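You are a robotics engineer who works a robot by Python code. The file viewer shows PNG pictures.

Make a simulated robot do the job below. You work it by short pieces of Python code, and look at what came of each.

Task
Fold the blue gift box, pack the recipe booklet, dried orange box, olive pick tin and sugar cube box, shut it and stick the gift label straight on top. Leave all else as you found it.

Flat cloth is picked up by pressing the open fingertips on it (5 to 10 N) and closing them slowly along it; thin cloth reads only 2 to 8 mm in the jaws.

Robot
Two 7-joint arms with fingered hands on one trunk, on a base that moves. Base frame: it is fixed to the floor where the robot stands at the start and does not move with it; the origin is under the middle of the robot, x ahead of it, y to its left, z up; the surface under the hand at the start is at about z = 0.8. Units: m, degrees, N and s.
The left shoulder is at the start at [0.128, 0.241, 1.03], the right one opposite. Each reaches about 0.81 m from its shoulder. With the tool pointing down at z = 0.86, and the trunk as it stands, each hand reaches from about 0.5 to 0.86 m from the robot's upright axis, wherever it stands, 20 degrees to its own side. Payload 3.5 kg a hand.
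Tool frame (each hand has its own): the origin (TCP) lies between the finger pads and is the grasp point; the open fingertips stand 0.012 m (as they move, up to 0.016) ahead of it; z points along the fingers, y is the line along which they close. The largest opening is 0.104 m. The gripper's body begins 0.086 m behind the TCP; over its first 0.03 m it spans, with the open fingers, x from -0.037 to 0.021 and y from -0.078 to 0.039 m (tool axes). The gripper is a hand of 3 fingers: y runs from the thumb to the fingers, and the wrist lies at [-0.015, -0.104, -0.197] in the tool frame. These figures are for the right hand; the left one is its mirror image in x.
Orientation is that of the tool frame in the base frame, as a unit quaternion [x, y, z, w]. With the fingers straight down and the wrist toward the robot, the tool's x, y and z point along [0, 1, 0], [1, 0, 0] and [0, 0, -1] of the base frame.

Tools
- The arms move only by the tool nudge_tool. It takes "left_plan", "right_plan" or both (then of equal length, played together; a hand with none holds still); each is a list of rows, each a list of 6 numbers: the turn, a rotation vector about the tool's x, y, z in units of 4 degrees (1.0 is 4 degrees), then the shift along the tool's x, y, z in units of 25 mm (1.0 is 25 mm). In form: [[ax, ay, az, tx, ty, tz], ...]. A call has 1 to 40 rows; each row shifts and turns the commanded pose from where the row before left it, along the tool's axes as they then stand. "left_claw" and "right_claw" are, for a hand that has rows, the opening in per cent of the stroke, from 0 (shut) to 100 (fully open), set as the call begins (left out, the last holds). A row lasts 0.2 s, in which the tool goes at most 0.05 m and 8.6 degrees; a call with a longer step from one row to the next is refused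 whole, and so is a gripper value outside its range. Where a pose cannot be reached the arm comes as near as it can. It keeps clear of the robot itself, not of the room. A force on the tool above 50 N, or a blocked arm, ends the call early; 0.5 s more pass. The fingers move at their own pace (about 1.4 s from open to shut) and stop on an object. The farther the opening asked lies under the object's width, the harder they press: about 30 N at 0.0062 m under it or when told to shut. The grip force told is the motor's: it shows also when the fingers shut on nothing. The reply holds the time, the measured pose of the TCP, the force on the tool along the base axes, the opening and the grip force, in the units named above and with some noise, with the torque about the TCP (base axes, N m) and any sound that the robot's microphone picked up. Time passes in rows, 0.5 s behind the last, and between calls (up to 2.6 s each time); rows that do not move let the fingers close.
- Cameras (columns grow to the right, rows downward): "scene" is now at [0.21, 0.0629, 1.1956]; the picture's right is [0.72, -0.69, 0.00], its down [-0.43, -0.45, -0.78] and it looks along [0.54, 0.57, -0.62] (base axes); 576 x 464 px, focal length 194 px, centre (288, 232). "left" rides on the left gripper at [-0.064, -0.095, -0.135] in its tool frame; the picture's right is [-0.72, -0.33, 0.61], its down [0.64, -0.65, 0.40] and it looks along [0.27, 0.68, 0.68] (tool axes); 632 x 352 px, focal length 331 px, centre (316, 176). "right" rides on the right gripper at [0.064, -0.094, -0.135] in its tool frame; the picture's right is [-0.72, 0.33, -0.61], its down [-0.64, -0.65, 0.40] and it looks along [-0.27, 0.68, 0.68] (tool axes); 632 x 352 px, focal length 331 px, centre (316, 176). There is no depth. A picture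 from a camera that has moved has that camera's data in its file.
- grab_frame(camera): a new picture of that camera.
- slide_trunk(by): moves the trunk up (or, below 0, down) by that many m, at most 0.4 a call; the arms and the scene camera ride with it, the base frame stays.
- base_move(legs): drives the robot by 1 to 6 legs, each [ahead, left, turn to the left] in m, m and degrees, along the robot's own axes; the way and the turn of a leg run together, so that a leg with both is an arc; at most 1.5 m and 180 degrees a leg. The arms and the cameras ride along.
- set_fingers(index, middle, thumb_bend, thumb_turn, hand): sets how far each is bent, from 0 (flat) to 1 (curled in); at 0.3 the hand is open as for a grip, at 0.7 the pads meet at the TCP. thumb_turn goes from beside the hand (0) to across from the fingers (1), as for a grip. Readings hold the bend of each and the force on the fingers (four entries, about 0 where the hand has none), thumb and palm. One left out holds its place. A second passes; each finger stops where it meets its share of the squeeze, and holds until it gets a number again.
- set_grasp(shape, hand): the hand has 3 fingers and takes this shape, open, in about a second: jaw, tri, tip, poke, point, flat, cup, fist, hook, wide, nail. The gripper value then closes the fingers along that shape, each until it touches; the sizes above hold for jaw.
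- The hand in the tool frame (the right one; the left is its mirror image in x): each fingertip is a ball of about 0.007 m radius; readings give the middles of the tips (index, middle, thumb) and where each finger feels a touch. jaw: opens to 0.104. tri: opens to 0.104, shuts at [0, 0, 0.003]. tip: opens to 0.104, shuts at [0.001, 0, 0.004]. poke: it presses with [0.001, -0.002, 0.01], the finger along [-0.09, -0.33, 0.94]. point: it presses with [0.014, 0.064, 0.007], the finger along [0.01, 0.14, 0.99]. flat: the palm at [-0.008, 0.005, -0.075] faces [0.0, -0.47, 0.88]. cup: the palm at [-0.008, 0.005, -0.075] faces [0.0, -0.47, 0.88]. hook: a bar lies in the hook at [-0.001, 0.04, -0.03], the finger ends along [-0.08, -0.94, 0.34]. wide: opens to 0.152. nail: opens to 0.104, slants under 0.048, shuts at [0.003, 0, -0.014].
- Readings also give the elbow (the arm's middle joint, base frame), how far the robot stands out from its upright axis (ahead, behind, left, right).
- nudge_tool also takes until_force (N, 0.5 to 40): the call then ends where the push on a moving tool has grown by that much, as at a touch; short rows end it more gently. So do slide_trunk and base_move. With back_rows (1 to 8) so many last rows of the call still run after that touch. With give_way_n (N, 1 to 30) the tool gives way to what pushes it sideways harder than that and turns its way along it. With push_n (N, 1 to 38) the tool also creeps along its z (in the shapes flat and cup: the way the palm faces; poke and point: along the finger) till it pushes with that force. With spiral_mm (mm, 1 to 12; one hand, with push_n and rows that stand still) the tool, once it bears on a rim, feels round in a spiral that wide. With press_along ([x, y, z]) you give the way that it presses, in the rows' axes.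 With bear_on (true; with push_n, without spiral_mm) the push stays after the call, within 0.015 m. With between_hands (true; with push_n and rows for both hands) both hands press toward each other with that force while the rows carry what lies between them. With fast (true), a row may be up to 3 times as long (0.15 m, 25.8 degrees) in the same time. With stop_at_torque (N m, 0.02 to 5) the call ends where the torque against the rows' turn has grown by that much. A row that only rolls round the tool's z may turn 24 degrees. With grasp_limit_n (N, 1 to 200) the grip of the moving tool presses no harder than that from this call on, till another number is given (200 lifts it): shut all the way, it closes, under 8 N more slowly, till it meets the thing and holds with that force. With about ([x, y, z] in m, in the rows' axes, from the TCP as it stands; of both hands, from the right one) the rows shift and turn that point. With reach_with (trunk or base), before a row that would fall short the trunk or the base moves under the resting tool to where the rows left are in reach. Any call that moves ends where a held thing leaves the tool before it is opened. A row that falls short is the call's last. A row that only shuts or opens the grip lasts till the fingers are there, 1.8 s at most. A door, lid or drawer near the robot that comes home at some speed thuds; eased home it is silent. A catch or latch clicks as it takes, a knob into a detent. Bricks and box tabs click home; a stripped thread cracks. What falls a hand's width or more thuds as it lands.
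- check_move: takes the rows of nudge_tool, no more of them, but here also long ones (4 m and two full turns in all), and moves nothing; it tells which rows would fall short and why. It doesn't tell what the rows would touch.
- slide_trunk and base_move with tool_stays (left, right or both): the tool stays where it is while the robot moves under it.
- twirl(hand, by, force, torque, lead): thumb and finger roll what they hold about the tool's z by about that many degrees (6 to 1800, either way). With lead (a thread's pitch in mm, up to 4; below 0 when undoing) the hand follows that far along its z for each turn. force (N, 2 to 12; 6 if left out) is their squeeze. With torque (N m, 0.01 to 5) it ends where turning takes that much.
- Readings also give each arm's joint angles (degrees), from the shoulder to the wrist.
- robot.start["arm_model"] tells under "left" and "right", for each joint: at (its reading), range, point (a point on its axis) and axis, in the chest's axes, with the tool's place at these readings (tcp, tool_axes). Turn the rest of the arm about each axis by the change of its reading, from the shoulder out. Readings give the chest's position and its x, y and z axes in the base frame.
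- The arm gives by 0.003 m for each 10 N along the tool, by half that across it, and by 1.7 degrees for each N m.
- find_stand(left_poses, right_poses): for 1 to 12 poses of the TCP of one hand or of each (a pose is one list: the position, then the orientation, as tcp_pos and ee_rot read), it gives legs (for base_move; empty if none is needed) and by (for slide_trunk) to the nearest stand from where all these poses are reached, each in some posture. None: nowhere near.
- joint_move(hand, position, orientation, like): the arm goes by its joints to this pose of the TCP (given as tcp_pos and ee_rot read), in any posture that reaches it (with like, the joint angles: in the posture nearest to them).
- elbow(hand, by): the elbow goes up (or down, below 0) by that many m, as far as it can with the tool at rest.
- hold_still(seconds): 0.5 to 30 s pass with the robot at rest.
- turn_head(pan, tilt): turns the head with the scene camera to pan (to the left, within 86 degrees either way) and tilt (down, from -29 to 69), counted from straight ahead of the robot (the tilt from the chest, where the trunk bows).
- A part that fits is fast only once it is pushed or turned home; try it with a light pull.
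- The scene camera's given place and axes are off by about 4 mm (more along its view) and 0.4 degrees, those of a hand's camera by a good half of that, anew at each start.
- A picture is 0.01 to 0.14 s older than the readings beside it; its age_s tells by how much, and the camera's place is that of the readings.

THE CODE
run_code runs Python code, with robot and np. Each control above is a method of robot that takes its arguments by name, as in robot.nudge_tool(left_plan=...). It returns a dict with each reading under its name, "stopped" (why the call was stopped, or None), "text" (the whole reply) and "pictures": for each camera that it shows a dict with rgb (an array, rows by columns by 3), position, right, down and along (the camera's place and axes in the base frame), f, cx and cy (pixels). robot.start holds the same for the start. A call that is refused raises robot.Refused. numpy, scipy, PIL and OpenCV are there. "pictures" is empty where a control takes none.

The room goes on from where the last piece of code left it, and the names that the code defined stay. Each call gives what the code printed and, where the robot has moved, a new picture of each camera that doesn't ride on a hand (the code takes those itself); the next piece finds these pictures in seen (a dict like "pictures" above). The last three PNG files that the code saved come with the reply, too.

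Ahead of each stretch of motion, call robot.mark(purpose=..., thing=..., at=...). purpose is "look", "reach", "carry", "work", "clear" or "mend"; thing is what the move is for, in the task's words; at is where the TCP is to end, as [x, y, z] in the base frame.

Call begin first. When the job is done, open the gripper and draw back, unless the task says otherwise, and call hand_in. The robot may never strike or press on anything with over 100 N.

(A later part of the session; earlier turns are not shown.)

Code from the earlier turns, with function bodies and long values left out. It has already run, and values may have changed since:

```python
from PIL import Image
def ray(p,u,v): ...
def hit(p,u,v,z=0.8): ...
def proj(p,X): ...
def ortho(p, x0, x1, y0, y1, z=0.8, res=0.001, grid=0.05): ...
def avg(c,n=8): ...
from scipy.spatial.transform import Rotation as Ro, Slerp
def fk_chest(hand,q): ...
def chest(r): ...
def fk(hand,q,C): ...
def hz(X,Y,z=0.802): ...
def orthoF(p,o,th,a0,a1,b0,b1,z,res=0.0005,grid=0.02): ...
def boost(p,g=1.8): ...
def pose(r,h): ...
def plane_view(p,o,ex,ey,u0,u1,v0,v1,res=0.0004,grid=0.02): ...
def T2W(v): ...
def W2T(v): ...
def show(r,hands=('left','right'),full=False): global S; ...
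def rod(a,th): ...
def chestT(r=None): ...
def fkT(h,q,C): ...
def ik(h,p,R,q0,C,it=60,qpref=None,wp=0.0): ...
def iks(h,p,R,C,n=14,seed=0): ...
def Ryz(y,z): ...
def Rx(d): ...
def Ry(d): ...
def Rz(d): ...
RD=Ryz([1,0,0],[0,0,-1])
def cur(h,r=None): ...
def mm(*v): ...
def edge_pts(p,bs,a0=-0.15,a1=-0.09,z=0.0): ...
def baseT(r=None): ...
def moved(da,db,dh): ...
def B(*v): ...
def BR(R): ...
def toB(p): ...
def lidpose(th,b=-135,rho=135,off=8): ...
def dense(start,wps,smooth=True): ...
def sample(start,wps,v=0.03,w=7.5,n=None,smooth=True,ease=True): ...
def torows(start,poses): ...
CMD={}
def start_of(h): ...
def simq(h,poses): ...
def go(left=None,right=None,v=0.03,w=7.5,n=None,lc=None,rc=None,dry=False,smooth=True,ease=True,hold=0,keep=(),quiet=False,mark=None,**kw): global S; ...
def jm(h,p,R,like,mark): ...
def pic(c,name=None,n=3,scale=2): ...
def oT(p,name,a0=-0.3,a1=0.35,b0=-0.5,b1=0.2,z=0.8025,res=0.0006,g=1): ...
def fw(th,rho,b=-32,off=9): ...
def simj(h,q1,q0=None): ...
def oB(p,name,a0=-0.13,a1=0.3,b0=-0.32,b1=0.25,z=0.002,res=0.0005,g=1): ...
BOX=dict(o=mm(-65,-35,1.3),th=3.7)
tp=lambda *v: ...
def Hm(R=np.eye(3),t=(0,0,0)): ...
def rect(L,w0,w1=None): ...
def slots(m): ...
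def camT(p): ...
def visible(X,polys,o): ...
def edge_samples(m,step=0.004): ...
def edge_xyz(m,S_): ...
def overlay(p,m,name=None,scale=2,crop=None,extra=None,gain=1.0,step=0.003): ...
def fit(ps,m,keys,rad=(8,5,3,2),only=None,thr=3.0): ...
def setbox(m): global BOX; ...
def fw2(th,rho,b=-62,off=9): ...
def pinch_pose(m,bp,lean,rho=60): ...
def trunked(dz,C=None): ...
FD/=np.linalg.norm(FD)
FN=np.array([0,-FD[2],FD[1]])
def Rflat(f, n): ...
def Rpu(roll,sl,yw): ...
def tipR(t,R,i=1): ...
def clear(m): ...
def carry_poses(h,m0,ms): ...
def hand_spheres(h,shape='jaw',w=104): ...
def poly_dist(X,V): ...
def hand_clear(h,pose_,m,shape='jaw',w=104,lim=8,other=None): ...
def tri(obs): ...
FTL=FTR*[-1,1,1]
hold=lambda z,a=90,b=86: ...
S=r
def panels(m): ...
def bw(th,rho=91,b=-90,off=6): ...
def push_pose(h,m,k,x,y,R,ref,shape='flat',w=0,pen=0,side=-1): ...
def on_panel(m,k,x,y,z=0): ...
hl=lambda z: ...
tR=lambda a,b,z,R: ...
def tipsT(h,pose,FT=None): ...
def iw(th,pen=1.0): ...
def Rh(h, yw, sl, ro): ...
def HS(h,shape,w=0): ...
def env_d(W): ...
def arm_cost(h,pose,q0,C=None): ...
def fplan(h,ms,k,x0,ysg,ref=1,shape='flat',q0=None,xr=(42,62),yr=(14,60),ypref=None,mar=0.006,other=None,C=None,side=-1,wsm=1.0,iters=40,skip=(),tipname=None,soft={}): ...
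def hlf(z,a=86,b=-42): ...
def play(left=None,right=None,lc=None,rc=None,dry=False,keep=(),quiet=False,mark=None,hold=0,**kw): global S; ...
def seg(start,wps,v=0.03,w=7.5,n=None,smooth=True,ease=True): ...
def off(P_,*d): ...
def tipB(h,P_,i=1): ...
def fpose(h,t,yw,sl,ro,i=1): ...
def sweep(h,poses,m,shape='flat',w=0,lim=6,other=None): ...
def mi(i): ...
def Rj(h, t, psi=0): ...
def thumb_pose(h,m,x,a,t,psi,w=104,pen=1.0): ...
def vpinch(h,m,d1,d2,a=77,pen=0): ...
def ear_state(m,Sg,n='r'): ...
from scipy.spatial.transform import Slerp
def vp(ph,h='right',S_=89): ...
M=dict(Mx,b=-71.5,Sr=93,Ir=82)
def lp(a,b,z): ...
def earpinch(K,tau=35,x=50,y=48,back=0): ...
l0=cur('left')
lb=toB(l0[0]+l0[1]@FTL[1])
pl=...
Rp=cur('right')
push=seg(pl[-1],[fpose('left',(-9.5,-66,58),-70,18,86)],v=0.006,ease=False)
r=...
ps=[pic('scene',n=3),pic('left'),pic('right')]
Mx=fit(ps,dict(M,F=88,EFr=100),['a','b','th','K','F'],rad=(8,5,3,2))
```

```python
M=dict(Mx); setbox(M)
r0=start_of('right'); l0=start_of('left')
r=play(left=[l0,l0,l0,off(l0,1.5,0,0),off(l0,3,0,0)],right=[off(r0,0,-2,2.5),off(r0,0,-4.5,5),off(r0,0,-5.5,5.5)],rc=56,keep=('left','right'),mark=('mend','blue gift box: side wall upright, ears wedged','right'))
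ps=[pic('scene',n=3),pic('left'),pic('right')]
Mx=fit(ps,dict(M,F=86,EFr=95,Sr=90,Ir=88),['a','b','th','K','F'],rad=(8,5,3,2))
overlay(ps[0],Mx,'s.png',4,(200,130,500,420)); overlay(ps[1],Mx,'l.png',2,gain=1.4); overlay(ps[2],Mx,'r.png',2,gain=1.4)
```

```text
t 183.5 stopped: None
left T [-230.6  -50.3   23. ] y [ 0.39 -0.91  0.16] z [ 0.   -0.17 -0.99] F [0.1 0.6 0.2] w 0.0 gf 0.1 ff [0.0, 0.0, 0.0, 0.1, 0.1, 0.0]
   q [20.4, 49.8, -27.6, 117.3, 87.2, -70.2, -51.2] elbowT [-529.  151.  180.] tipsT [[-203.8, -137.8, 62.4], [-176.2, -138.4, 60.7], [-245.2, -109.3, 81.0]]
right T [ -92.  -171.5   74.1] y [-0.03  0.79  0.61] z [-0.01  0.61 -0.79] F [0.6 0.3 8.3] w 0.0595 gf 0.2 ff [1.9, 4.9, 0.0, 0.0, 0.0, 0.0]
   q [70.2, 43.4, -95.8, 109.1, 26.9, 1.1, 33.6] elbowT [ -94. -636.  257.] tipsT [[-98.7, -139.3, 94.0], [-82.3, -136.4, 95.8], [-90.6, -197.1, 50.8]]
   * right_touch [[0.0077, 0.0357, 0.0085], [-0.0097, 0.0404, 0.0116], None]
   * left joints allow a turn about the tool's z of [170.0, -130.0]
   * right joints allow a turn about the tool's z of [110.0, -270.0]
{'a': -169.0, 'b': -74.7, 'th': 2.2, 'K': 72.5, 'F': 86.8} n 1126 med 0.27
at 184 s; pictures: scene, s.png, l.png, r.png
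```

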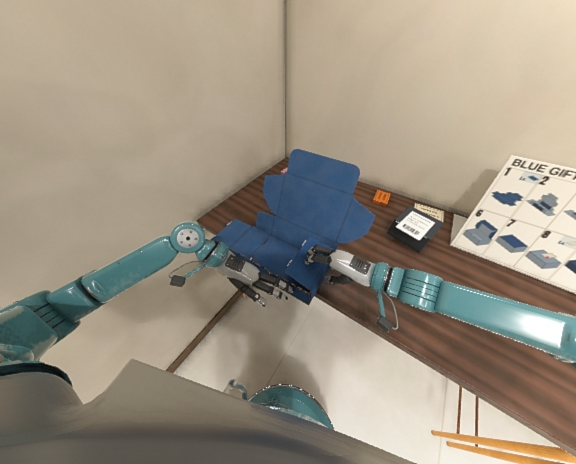

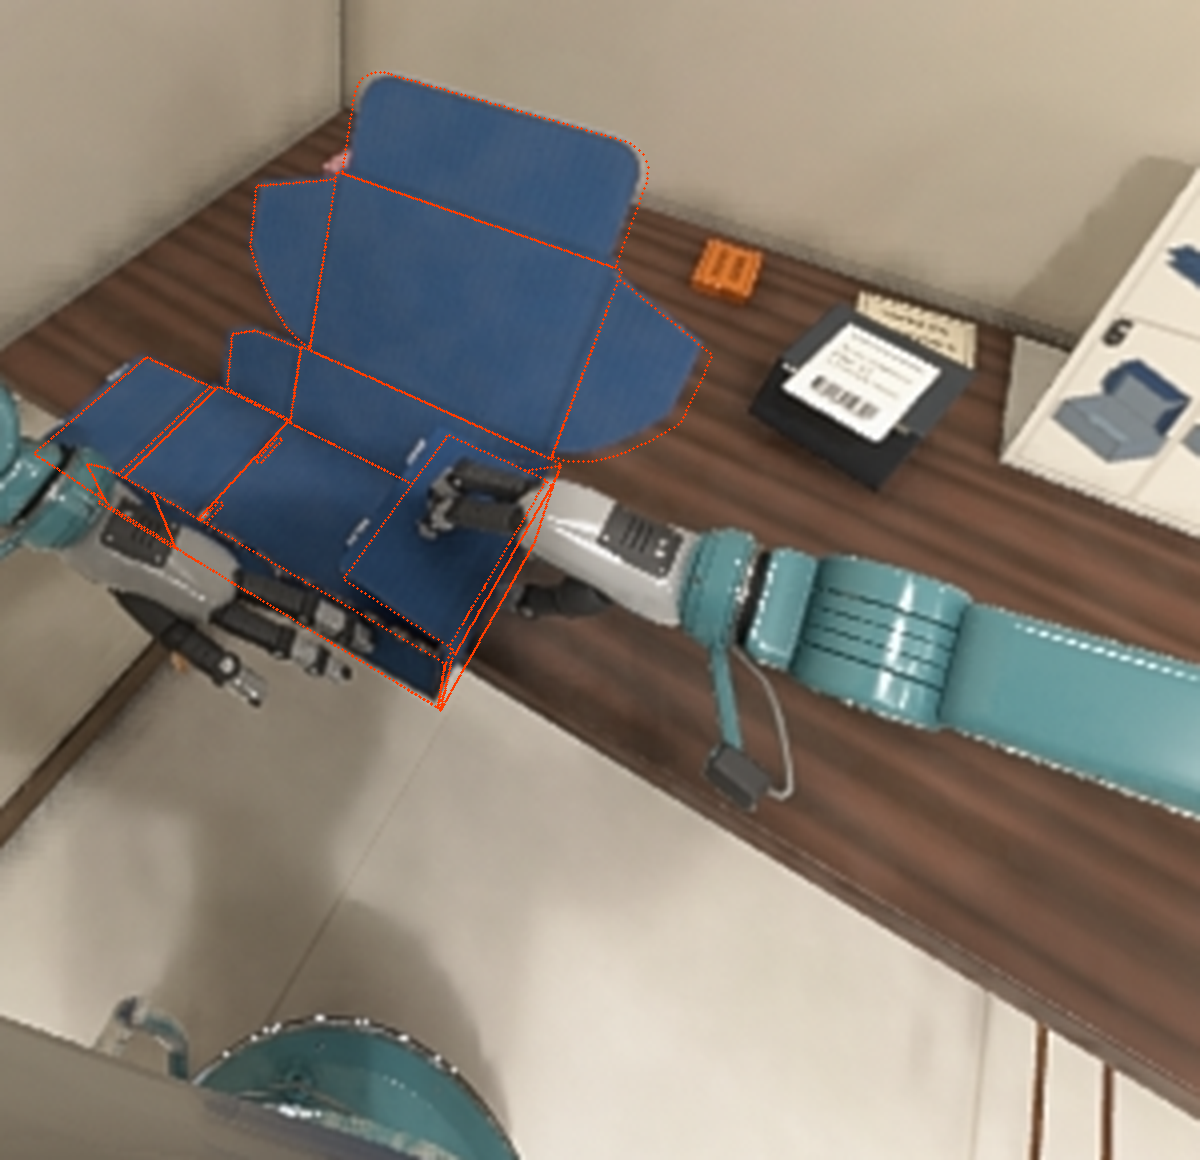

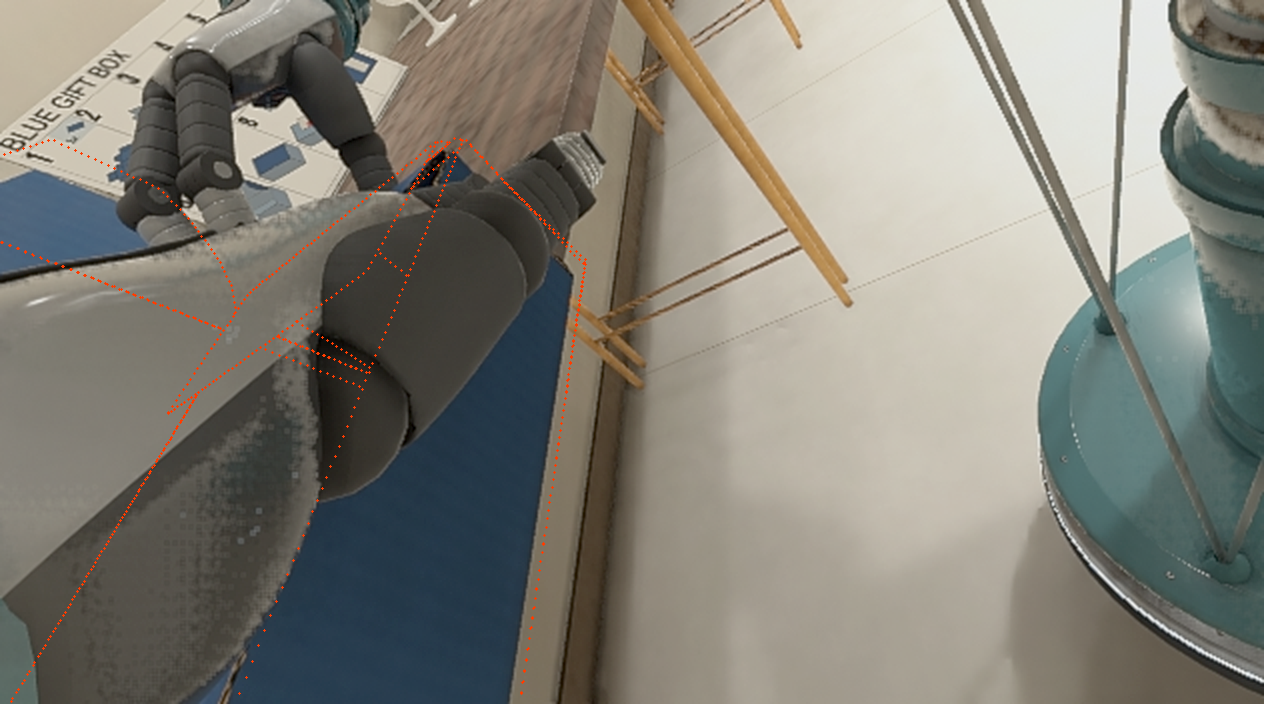

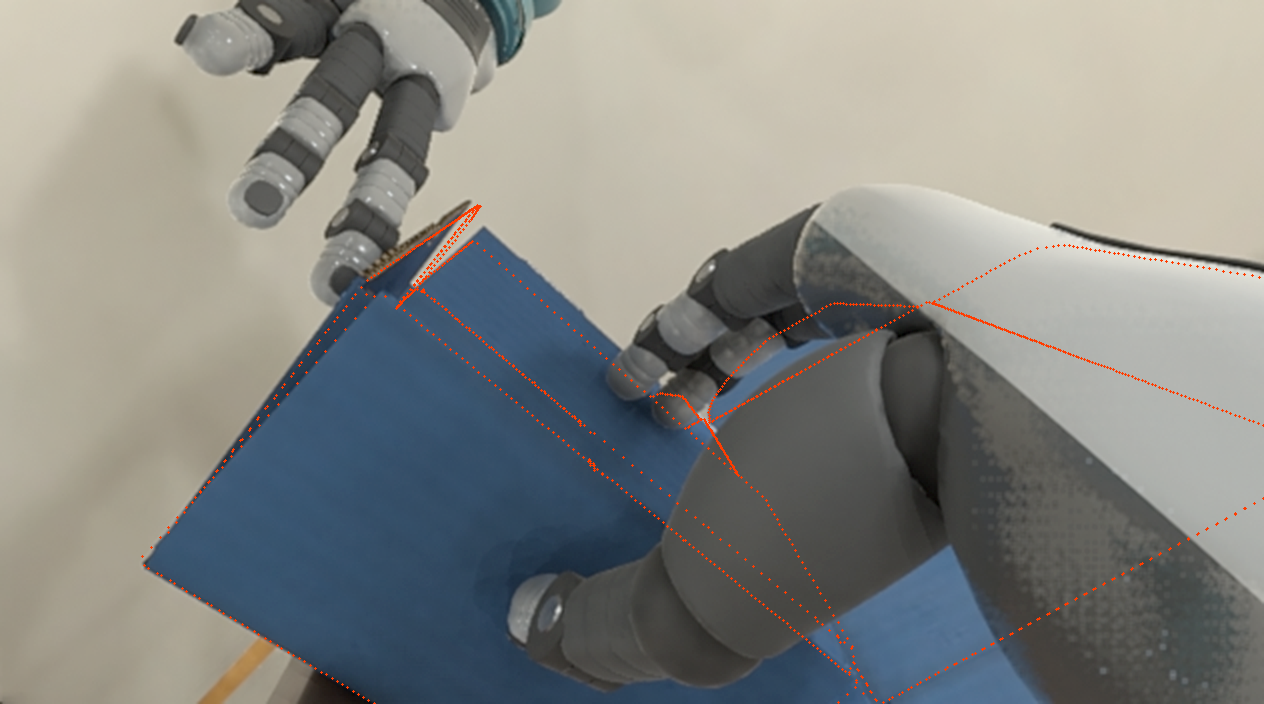

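```python
M=fit(ps,dict(Mx,a=-166,b=-73,th=1.5,K=74,Sr=92,Ir=84),['a','b','th','K'],rad=(4,3,2),only=['base','L','T','Dl','Dr','K','EKl','Sl','Il']); setbox(M)
l0=start_of('left')
EP=earpinch(M['K'],back=60)
Rm=Slerp([0,1],Ro.from_matrix([l0[1],EP[1]]))([0.15,0.55]).as_matrix()
via=(B(45,165,118),Rm[1])
pl=seg(l0,[off(l0,-12,6,10),(l0[0]+mm(-8,60,70),Rm[0]),via],v=0.035)
Rp=cur('right'); sweep('left',pl,M,lim=10,other=('right',Rp,'jaw',60)); print(hand_clear('left',via,M,'jaw',104,15))
pl2=seg(via,[off(EP,-12,0,12),EP],v=0.03); sweep('left',pl2,M,'jaw',60,lim=8)
play(left=pl+pl2,dry=True)
r=play(left=pl,mark=('reach','blue gift box: back wall, by its left ear'))
r=robot.set_grasp(shape='jaw',hand='left'); show(r)
ps=[pic('scene',n=3),pic('left'),pic('right')]
Mx=fit(ps,dict(M),['a','b','th','K','F'],rad=(6,4,3,2))
overlay(ps[0],Mx,'s.png',4,(200,130,500,420)); overlay(ps[1],Mx,'l.png',2,gain=1.4); overlay(ps[2],Mx,'r.png',2,gain=1.4)
```

```text
{'a': -163.8, 'b': -74.8, 'th': 3.4, 'K': 74.0} n 788 med 0.18
{}
left model: err 0.0000 q [ 77.  25. -37.  27.  79. -79. -11.] elbow [-300.  115.  294.] wrist [-60. 258. 272.]
CHECK 16 rows: every row is in reach
left fingertips at the last pose, as now bent (base frame): [[0.399, 0.665, 0.892], [0.403, 0.686, 0.873], [0.374, 0.651, 0.936]]
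t 185.8 stopped: None
left T [-128.    90.4  118.8] y [ 0.9  -0.44 -0.01] z [-0.2  -0.37 -0.91] F [0.2 0.6 0.5] w 0.0 gf 0.1 ff [0.0, 0.0, 0.1, 0.0, 0.1, 0.0]
   q [48.0, 48.7, -26.4, 87.2, 93.0, -83.2, -19.0] elbowT [-447.  177.  232.] tipsT [[-41.8, 47.3, 143.9], [-24.7, 58.9, 130.6], [-83.5, 49.9, 177.4]]
   * right_touch [[0.0059, 0.0324, 0.0106], [-0.0081, 0.0362, 0.0118], None]
   * left joints allow a turn about the tool's z of [60.0, -190.0]
t 186.7 stopped: None
left T [-128.2   90.3  118.8] y [ 0.89 -0.45 -0.01] z [-0.19 -0.36 -0.91] F [-0.3  0.2  0. ] w 0.0995 gf 0.1 ff [0.0, 0.0, 0.0, 0.2, 0.0, 0.0]
   q [47.8, 48.8, -26.3, 87.5, 93.0, -83.0, -19.1] elbowT [-447.  177.  229.] tipsT [[-78.7, 58.3, 118.4], [-70.8, 71.3, 109.9], [-179.0, 104.9, 119.1]]
right T [ -93.1 -169.8   76.8] y [-0.03  0.79  0.62] z [-0.01  0.62 -0.79] F [-0.3  1.8  9.7] w 0.058 gf 0.1 ff [0.1, 9.5, 0.1, 0.1, 0.1, 0.1]
   q [70.2, 43.6, -95.6, 109.3, 26.8, 1.3, 33.5] elbowT [ -93. -637.  256.] tipsT [[-99.7, -139.2, 95.3], [-84.3, -138.8, 95.4], [-92.5, -197.2, 51.3]]
   * right_touch [None, [-0.0073, 0.0359, 0.0117], None]
{'a': -164.9, 'b': -71.1, 'th': 3.1, 'K': 73.8, 'F': 87.3} n 1882 med 0.3
at 187 s; pictures: scene, s.png, l.png, r.png
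```

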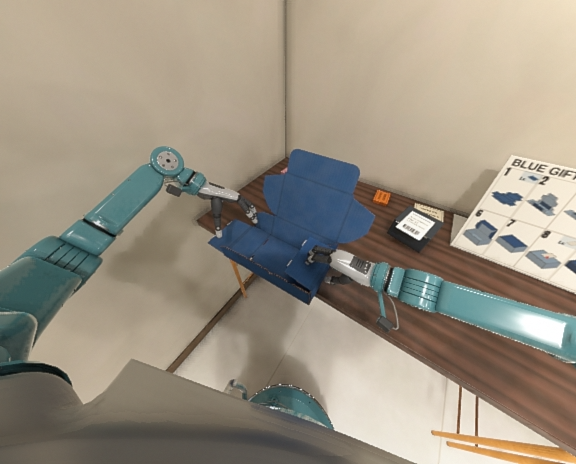

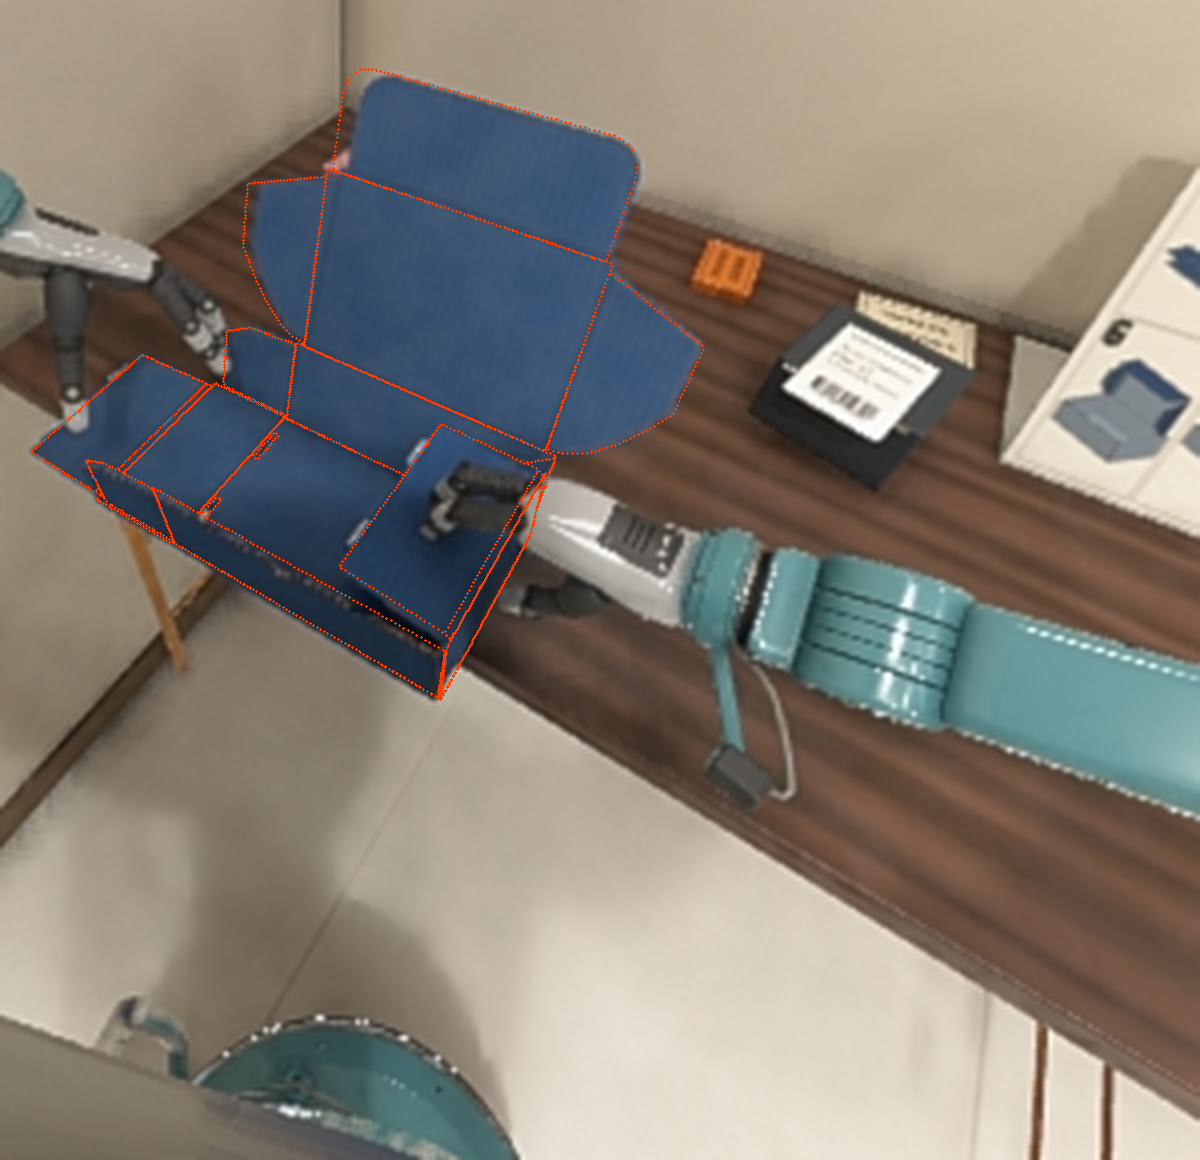

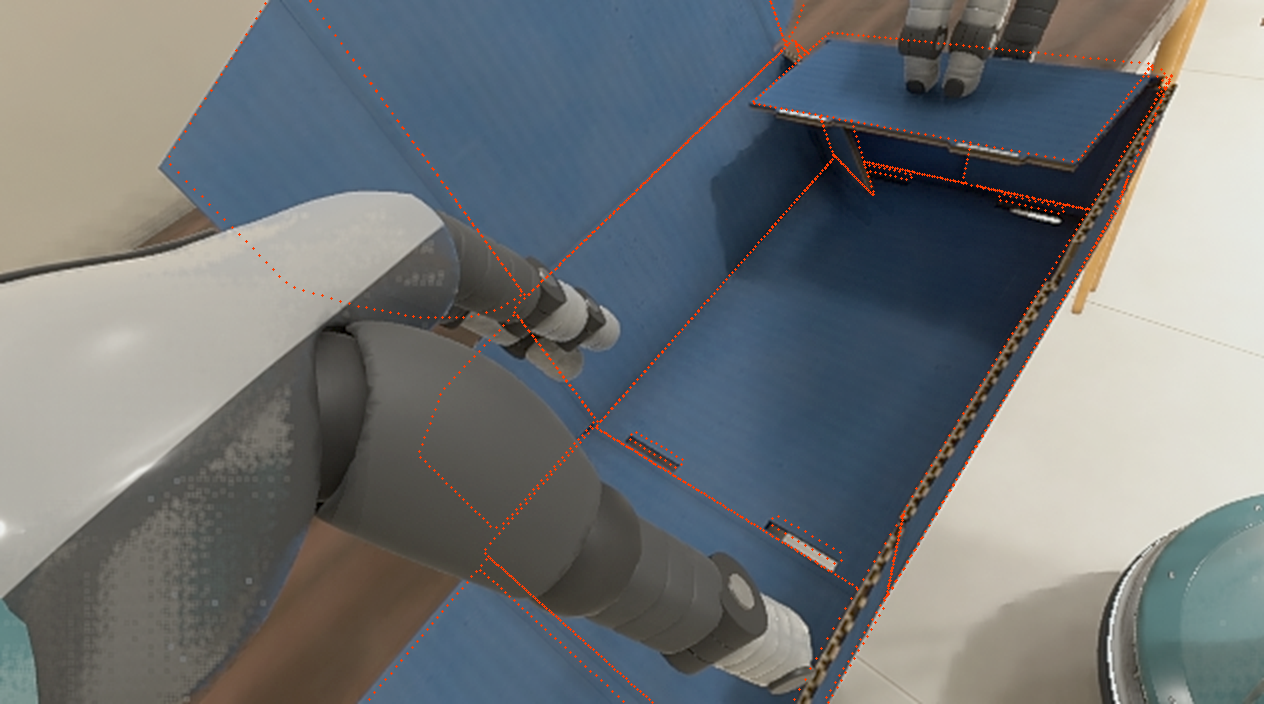

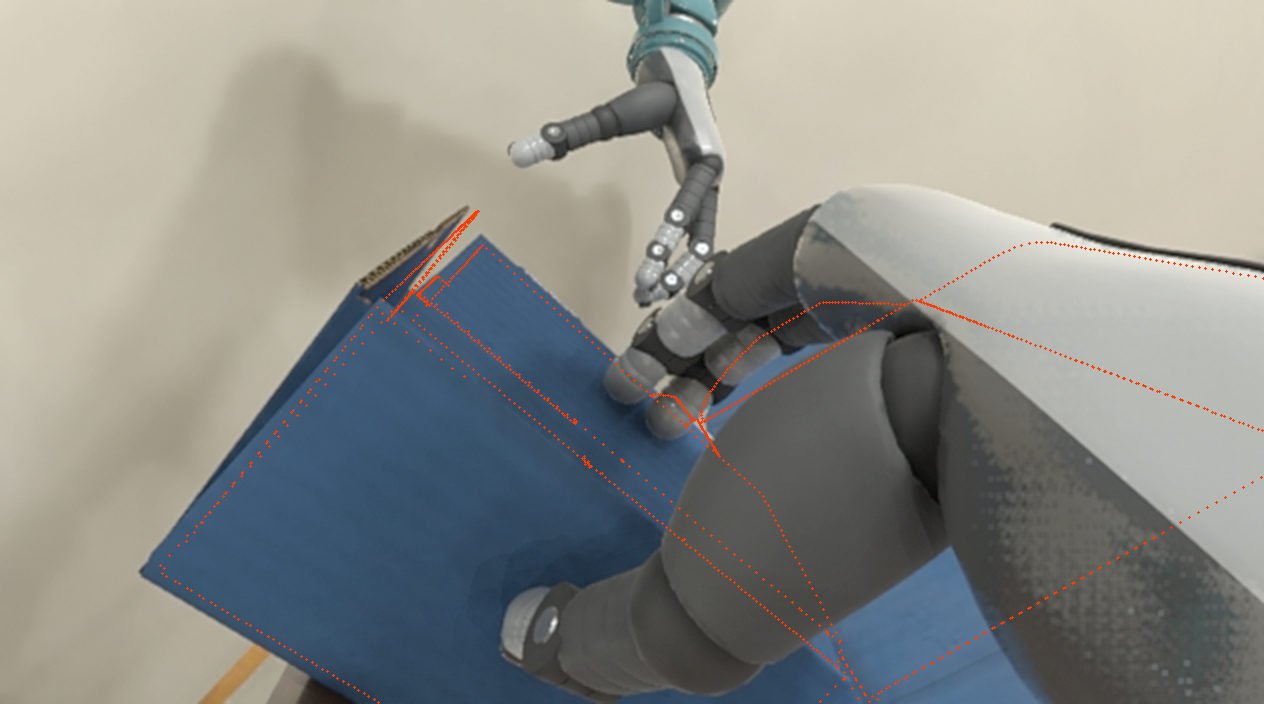

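```python
def zoom(p,name,crop,scale=5,gain=1.8):
    x0,y0,x1,y1=crop; rgb=np.asarray(p['rgb'])[y0:y1,x0:x1]
    im=np.array(Image.fromarray(rgb).resize(((x1-x0)*scale,(y1-y0)*scale),Image.LANCZOS)); Image.fromarray(np.clip(255*(im/255.)**(1/gain),0,255).astype(np.uint8)).save(name)
pL=pic('left',n=8); zoom(pL,'l.png',(350,0,620,150),5,2.0)
```

```text
at 187 s; pictures: l.png
```

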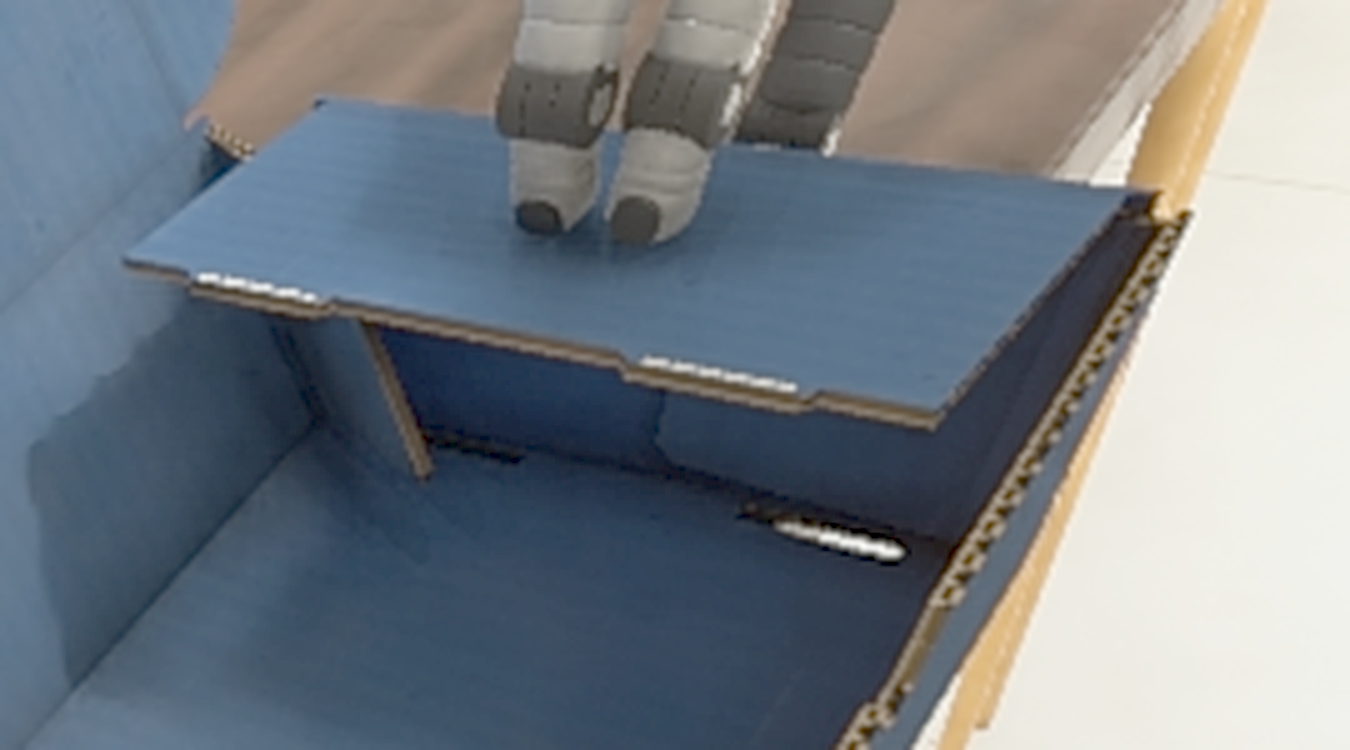

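```python
M=dict(Mx,b=-70.5); setbox(M)
def earpinch(K,tau=35,x=48,y=50,back=0,pf=0.7):
    m_=dict(M,K=K); c=on_panel(m_,'EKl',x,-y,0); R=Rz(M['th'])@Ry((90-K)*pf)@Rx(-tau)@RD
    return c-R[:,2]*back/1000,R
E0=earpinch(M['K'])
pl=seg(start_of('left'),[off(earpinch(M['K'],back=62),-40,8,14),off(earpinch(M['K'],back=45),-2,0,0),earpinch(M['K'],back=20),E0],v=0.025)
sweep('left',pl,M,'jaw',55,lim=8)
r=play(left=pl,lc=36,mark=('reach','blue gift box: back wall, by its left ear'))
ps=[pic('scene',n=3),pic('left'),pic('right')]
Mx=fit(ps,dict(M),['a','b','th','K'],rad=(6,4,3,2))
overlay(ps[0],Mx,'s.png',4,(200,130,500,420)); overlay(ps[1],Mx,'l.png',2,gain=1.4); overlay(ps[2],Mx,'r.png',2,gain=1.4)
```

```text
t 189.2 stopped: None
left T [ -6.9 101.6  49. ] y [ 0.98  0.05 -0.2 ] z [-0.14 -0.58 -0.8 ] F [0.3 0.6 0.5] w 0.0381 gf 0.1 ff [0.1, 0.1, 0.1, 0.0, 0.0, 0.0]
   q [61.1, 29.4, -32.9, 50.1, 78.7, -72.7, -3.6] elbowT [-346.  126.  227.] tipsT [[17.8, 95.7, 44.1], [16.6, 109.7, 34.6], [-33.8, 99.0, 52.6]]
   * right_touch [None, [-0.0074, 0.0362, 0.0107], None]
   * left joints allow a turn about the tool's z of [20.0, -80.0]
{'a': -168.1, 'b': -69.9, 'th': 2.6, 'K': 69.2} n 1599 med 0.23
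at 189 s; pictures: scene, s.png, l.png, r.png
```

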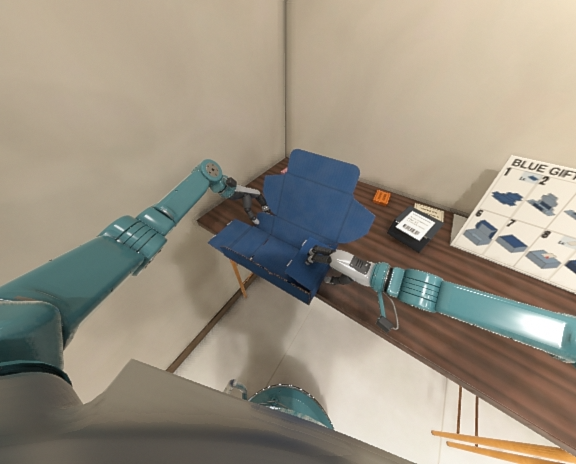

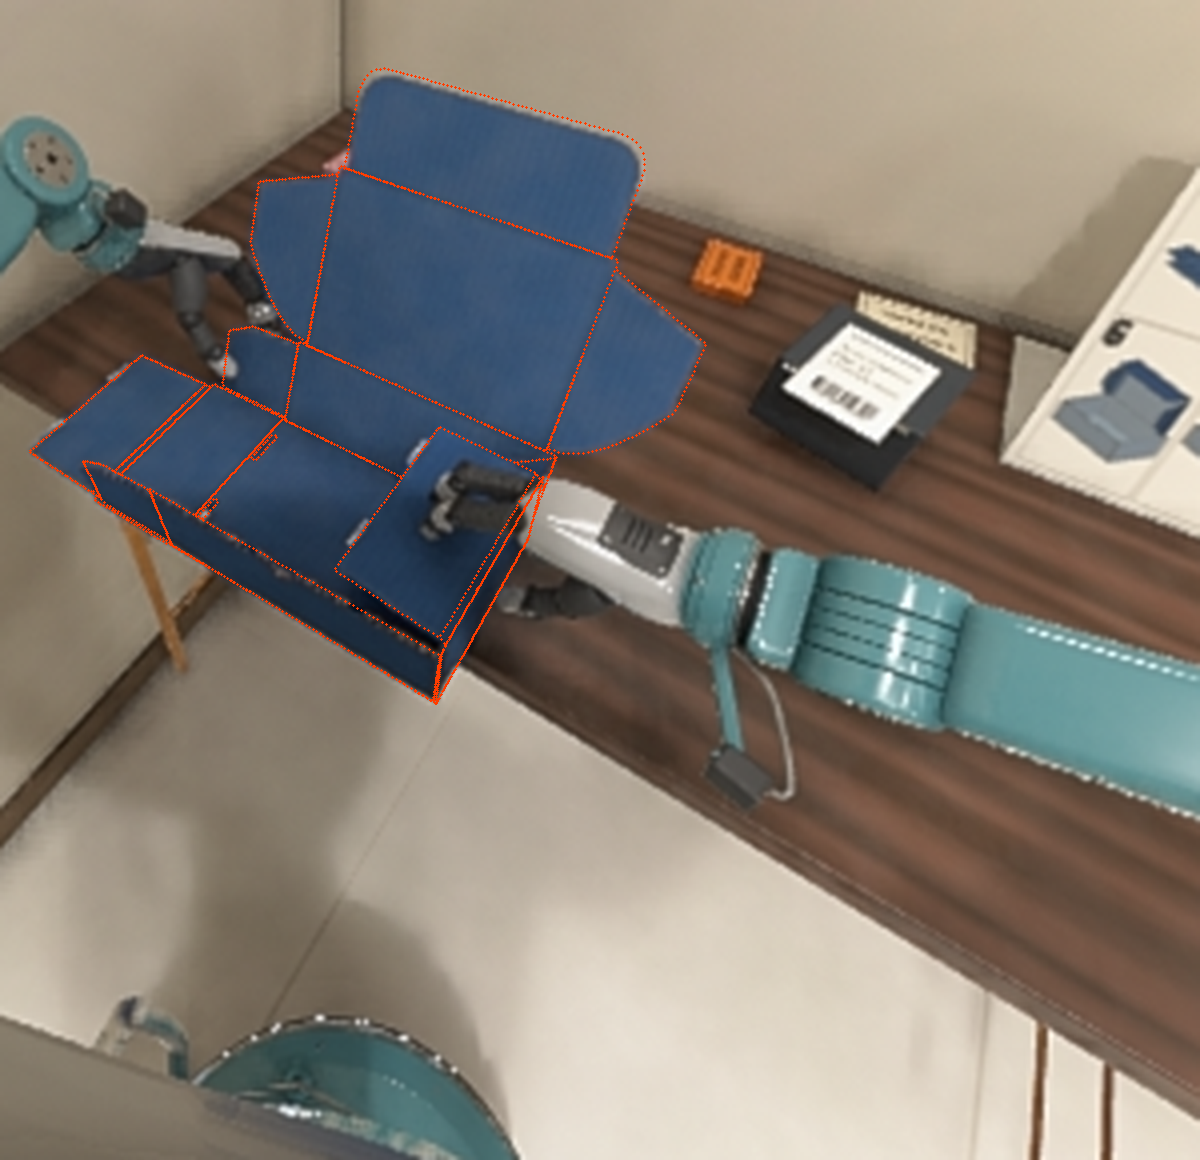

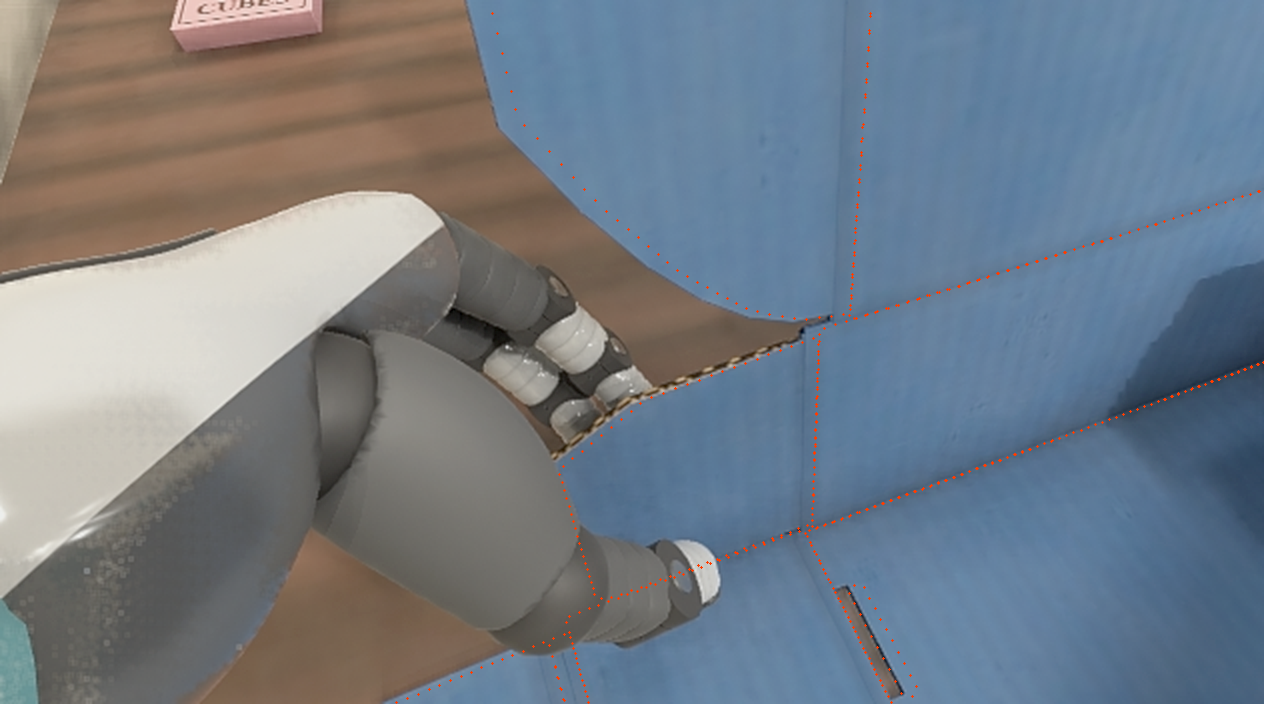

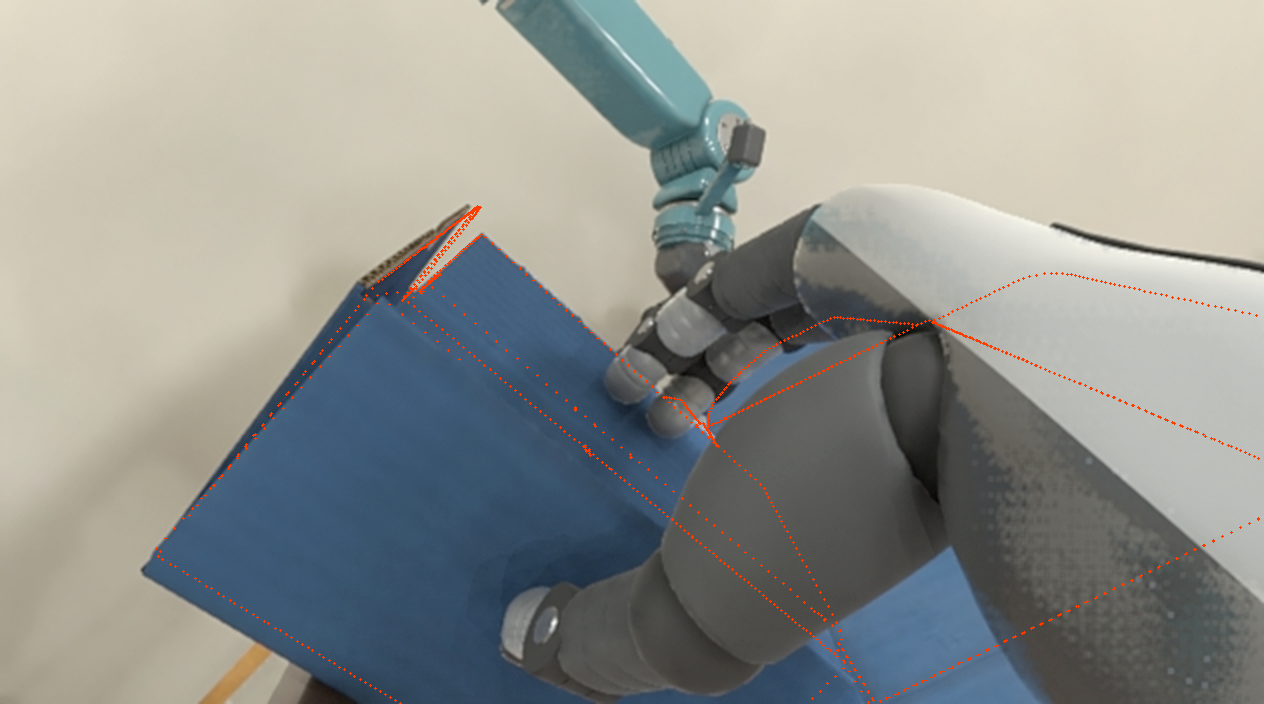

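```python
M.update(a=-166.3,b=-70.3,th=2.8,K=72); setbox(M)
l0=cur('left')
r=play(left=[l0]*4+[off(l0,0,0,-2),off(l0,0,0,-4)],lc=0,grasp_limit_n=16,keep=('left',),hold=1,mark=('work','blue gift box: hold back wall upright'))
show(r,('right',)); print(toB(cur('left')[0]))
```

```text
t 192.8 stopped: None
left T [ -6.1 103.   47.7] y [ 0.98  0.05 -0.2 ] z [-0.14 -0.59 -0.8 ] F [ 1.4 -0.9  3.9] w 0.0003 gf 16.2 ff [8.9, 5.3, 0.1, 0.0, 14.6, 0.0]
   q [61.2, 29.1, -32.8, 49.5, 78.7, -72.5, -4.1] elbowT [-346.  124.  230.] tipsT [[-0.0, 96.9, 47.7], [-4.5, 110.4, 36.6], [-12.9, 100.6, 47.9]]
   * left_touch [[-0.0075, 0.0016, 0.0031], [0.0107, 0.0007, 0.0031], [-0.0001, -0.0019, 0.0026]]
   * right_touch [None, [-0.008, 0.0366, 0.0121], None]
   * left joints allow a turn about the tool's z of [20.0, -80.0]
t 192.8 stopped: None
right T [ -92.9 -170.3   76.1] y [-0.03  0.79  0.61] z [-0.01  0.61 -0.79] F [0.1 2.1 8.8] w 0.0585 gf 0.0 ff [0.2, 8.2, 0.0, 0.1, 0.1, 0.1]
   q [70.2, 43.5, -95.7, 109.3, 26.8, 1.2, 33.5] elbowT [ -93. -637.  256.] tipsT [[-99.5, -139.5, 94.4], [-82.8, -138.3, 95.1], [-92.4, -197.8, 50.7]]
   * left_touch [[-0.0075, 0.0016, 0.0031], [0.0107, 0.0007, 0.0031], [-0.0001, -0.0019, 0.0026]]
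   * right_touch [None, [-0.008, 0.0366, 0.0121], None]
   * left joints allow a turn about the tool's z of [20.0, -80.0]
[168.509 165.272  46.4  ]
at 193 s; pictures: scene
```

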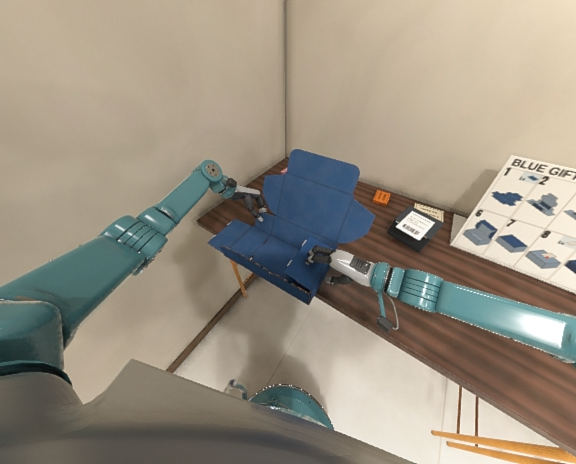

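```python
def about_crease(P_,ang,a=154,z=1):
    o=B(a,0,z); Rr=Rz(BOX['th'])@Ry(ang)@Rz(-BOX['th']); return o+Rr@(P_[0]-o),Rr@P_[1]
l0=start_of('left'); r0=start_of('right')
l1=off(l0,0,0,-4)
pl=[off(l0,0,0,-2),l1,l1]+[about_crease(l1,-a) for a in (3,7,11,15,18.5)]
print(toB(pl[-1][0]))
r=play(left=pl,right=[off(r0,0,0,5),off(r0,0,0.5,11),off(r0,0,1,16)],keep=('left','right'),mark=('mend','blue gift box: back wall upright, ear wedged','left'))
ps=[pic('scene',n=3),pic('left'),pic('right')]
Mx=fit(ps,dict(M,K=89,Sr=88,Ir=78,EKr=95),['a','b','th','K'],rad=(8,5,3,2))
overlay(ps[0],Mx,'s.png',4,(200,130,500,420)); overlay(ps[1],Mx,'l.png',2,gain=1.4); overlay(ps[2],Mx,'r.png',2,gain=1.4)
```

```text
[154.659 163.861  42.029]
t 194.9 stopped: None
left T [-19.6 103.6  47.9] y [0.99 0.05 0.12] z [ 0.13 -0.57 -0.81] F [0.6 0.8 6.4] w 0.0016 gf 16.2 ff [11.0, 5.6, 0.0, 0.0, 16.4, 0.0]
   q [44.7, 36.4, -24.9, 69.1, 86.3, -57.5, -12.0] elbowT [-415.  135.  186.] tipsT [[-12.1, 96.6, 50.0], [-14.1, 111.9, 38.3], [-25.9, 101.7, 45.5]]
right T [ -92.4 -170.    86.1] y [-0.02  0.8   0.6 ] z [-0.01  0.6  -0.8 ] F [ 0.2 -0.5 -0.6] w 0.0582 gf 0.2 ff [0.2, 0.6, 0.1, 0.0, 0.0, 0.0]
   q [72.9, 44.0, -96.6, 111.3, 28.0, -0.7, 34.6] elbowT [ -91. -640.  266.] tipsT [[-98.8, -139.0, 104.1], [-82.5, -136.9, 106.4], [-92.1, -197.8, 61.0]]
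   * left_touch [[-0.0077, 0.0036, 0.0038], [0.0109, -0.0006, 0.0025], [0.0005, -0.0011, 0.0036]]
   * right_touch [None, [-0.0059, 0.0373, 0.0123], None]
   * left joints allow a turn about the tool's z of [40.0, -130.0]
   * right joints allow a turn about the tool's z of [120.0, -270.0]
{'a': -169.2, 'b': -73.6, 'th': 4.0, 'K': 81.3} n 1485 med 0.24
at 195 s; pictures: scene, s.png, l.png, r.png
```

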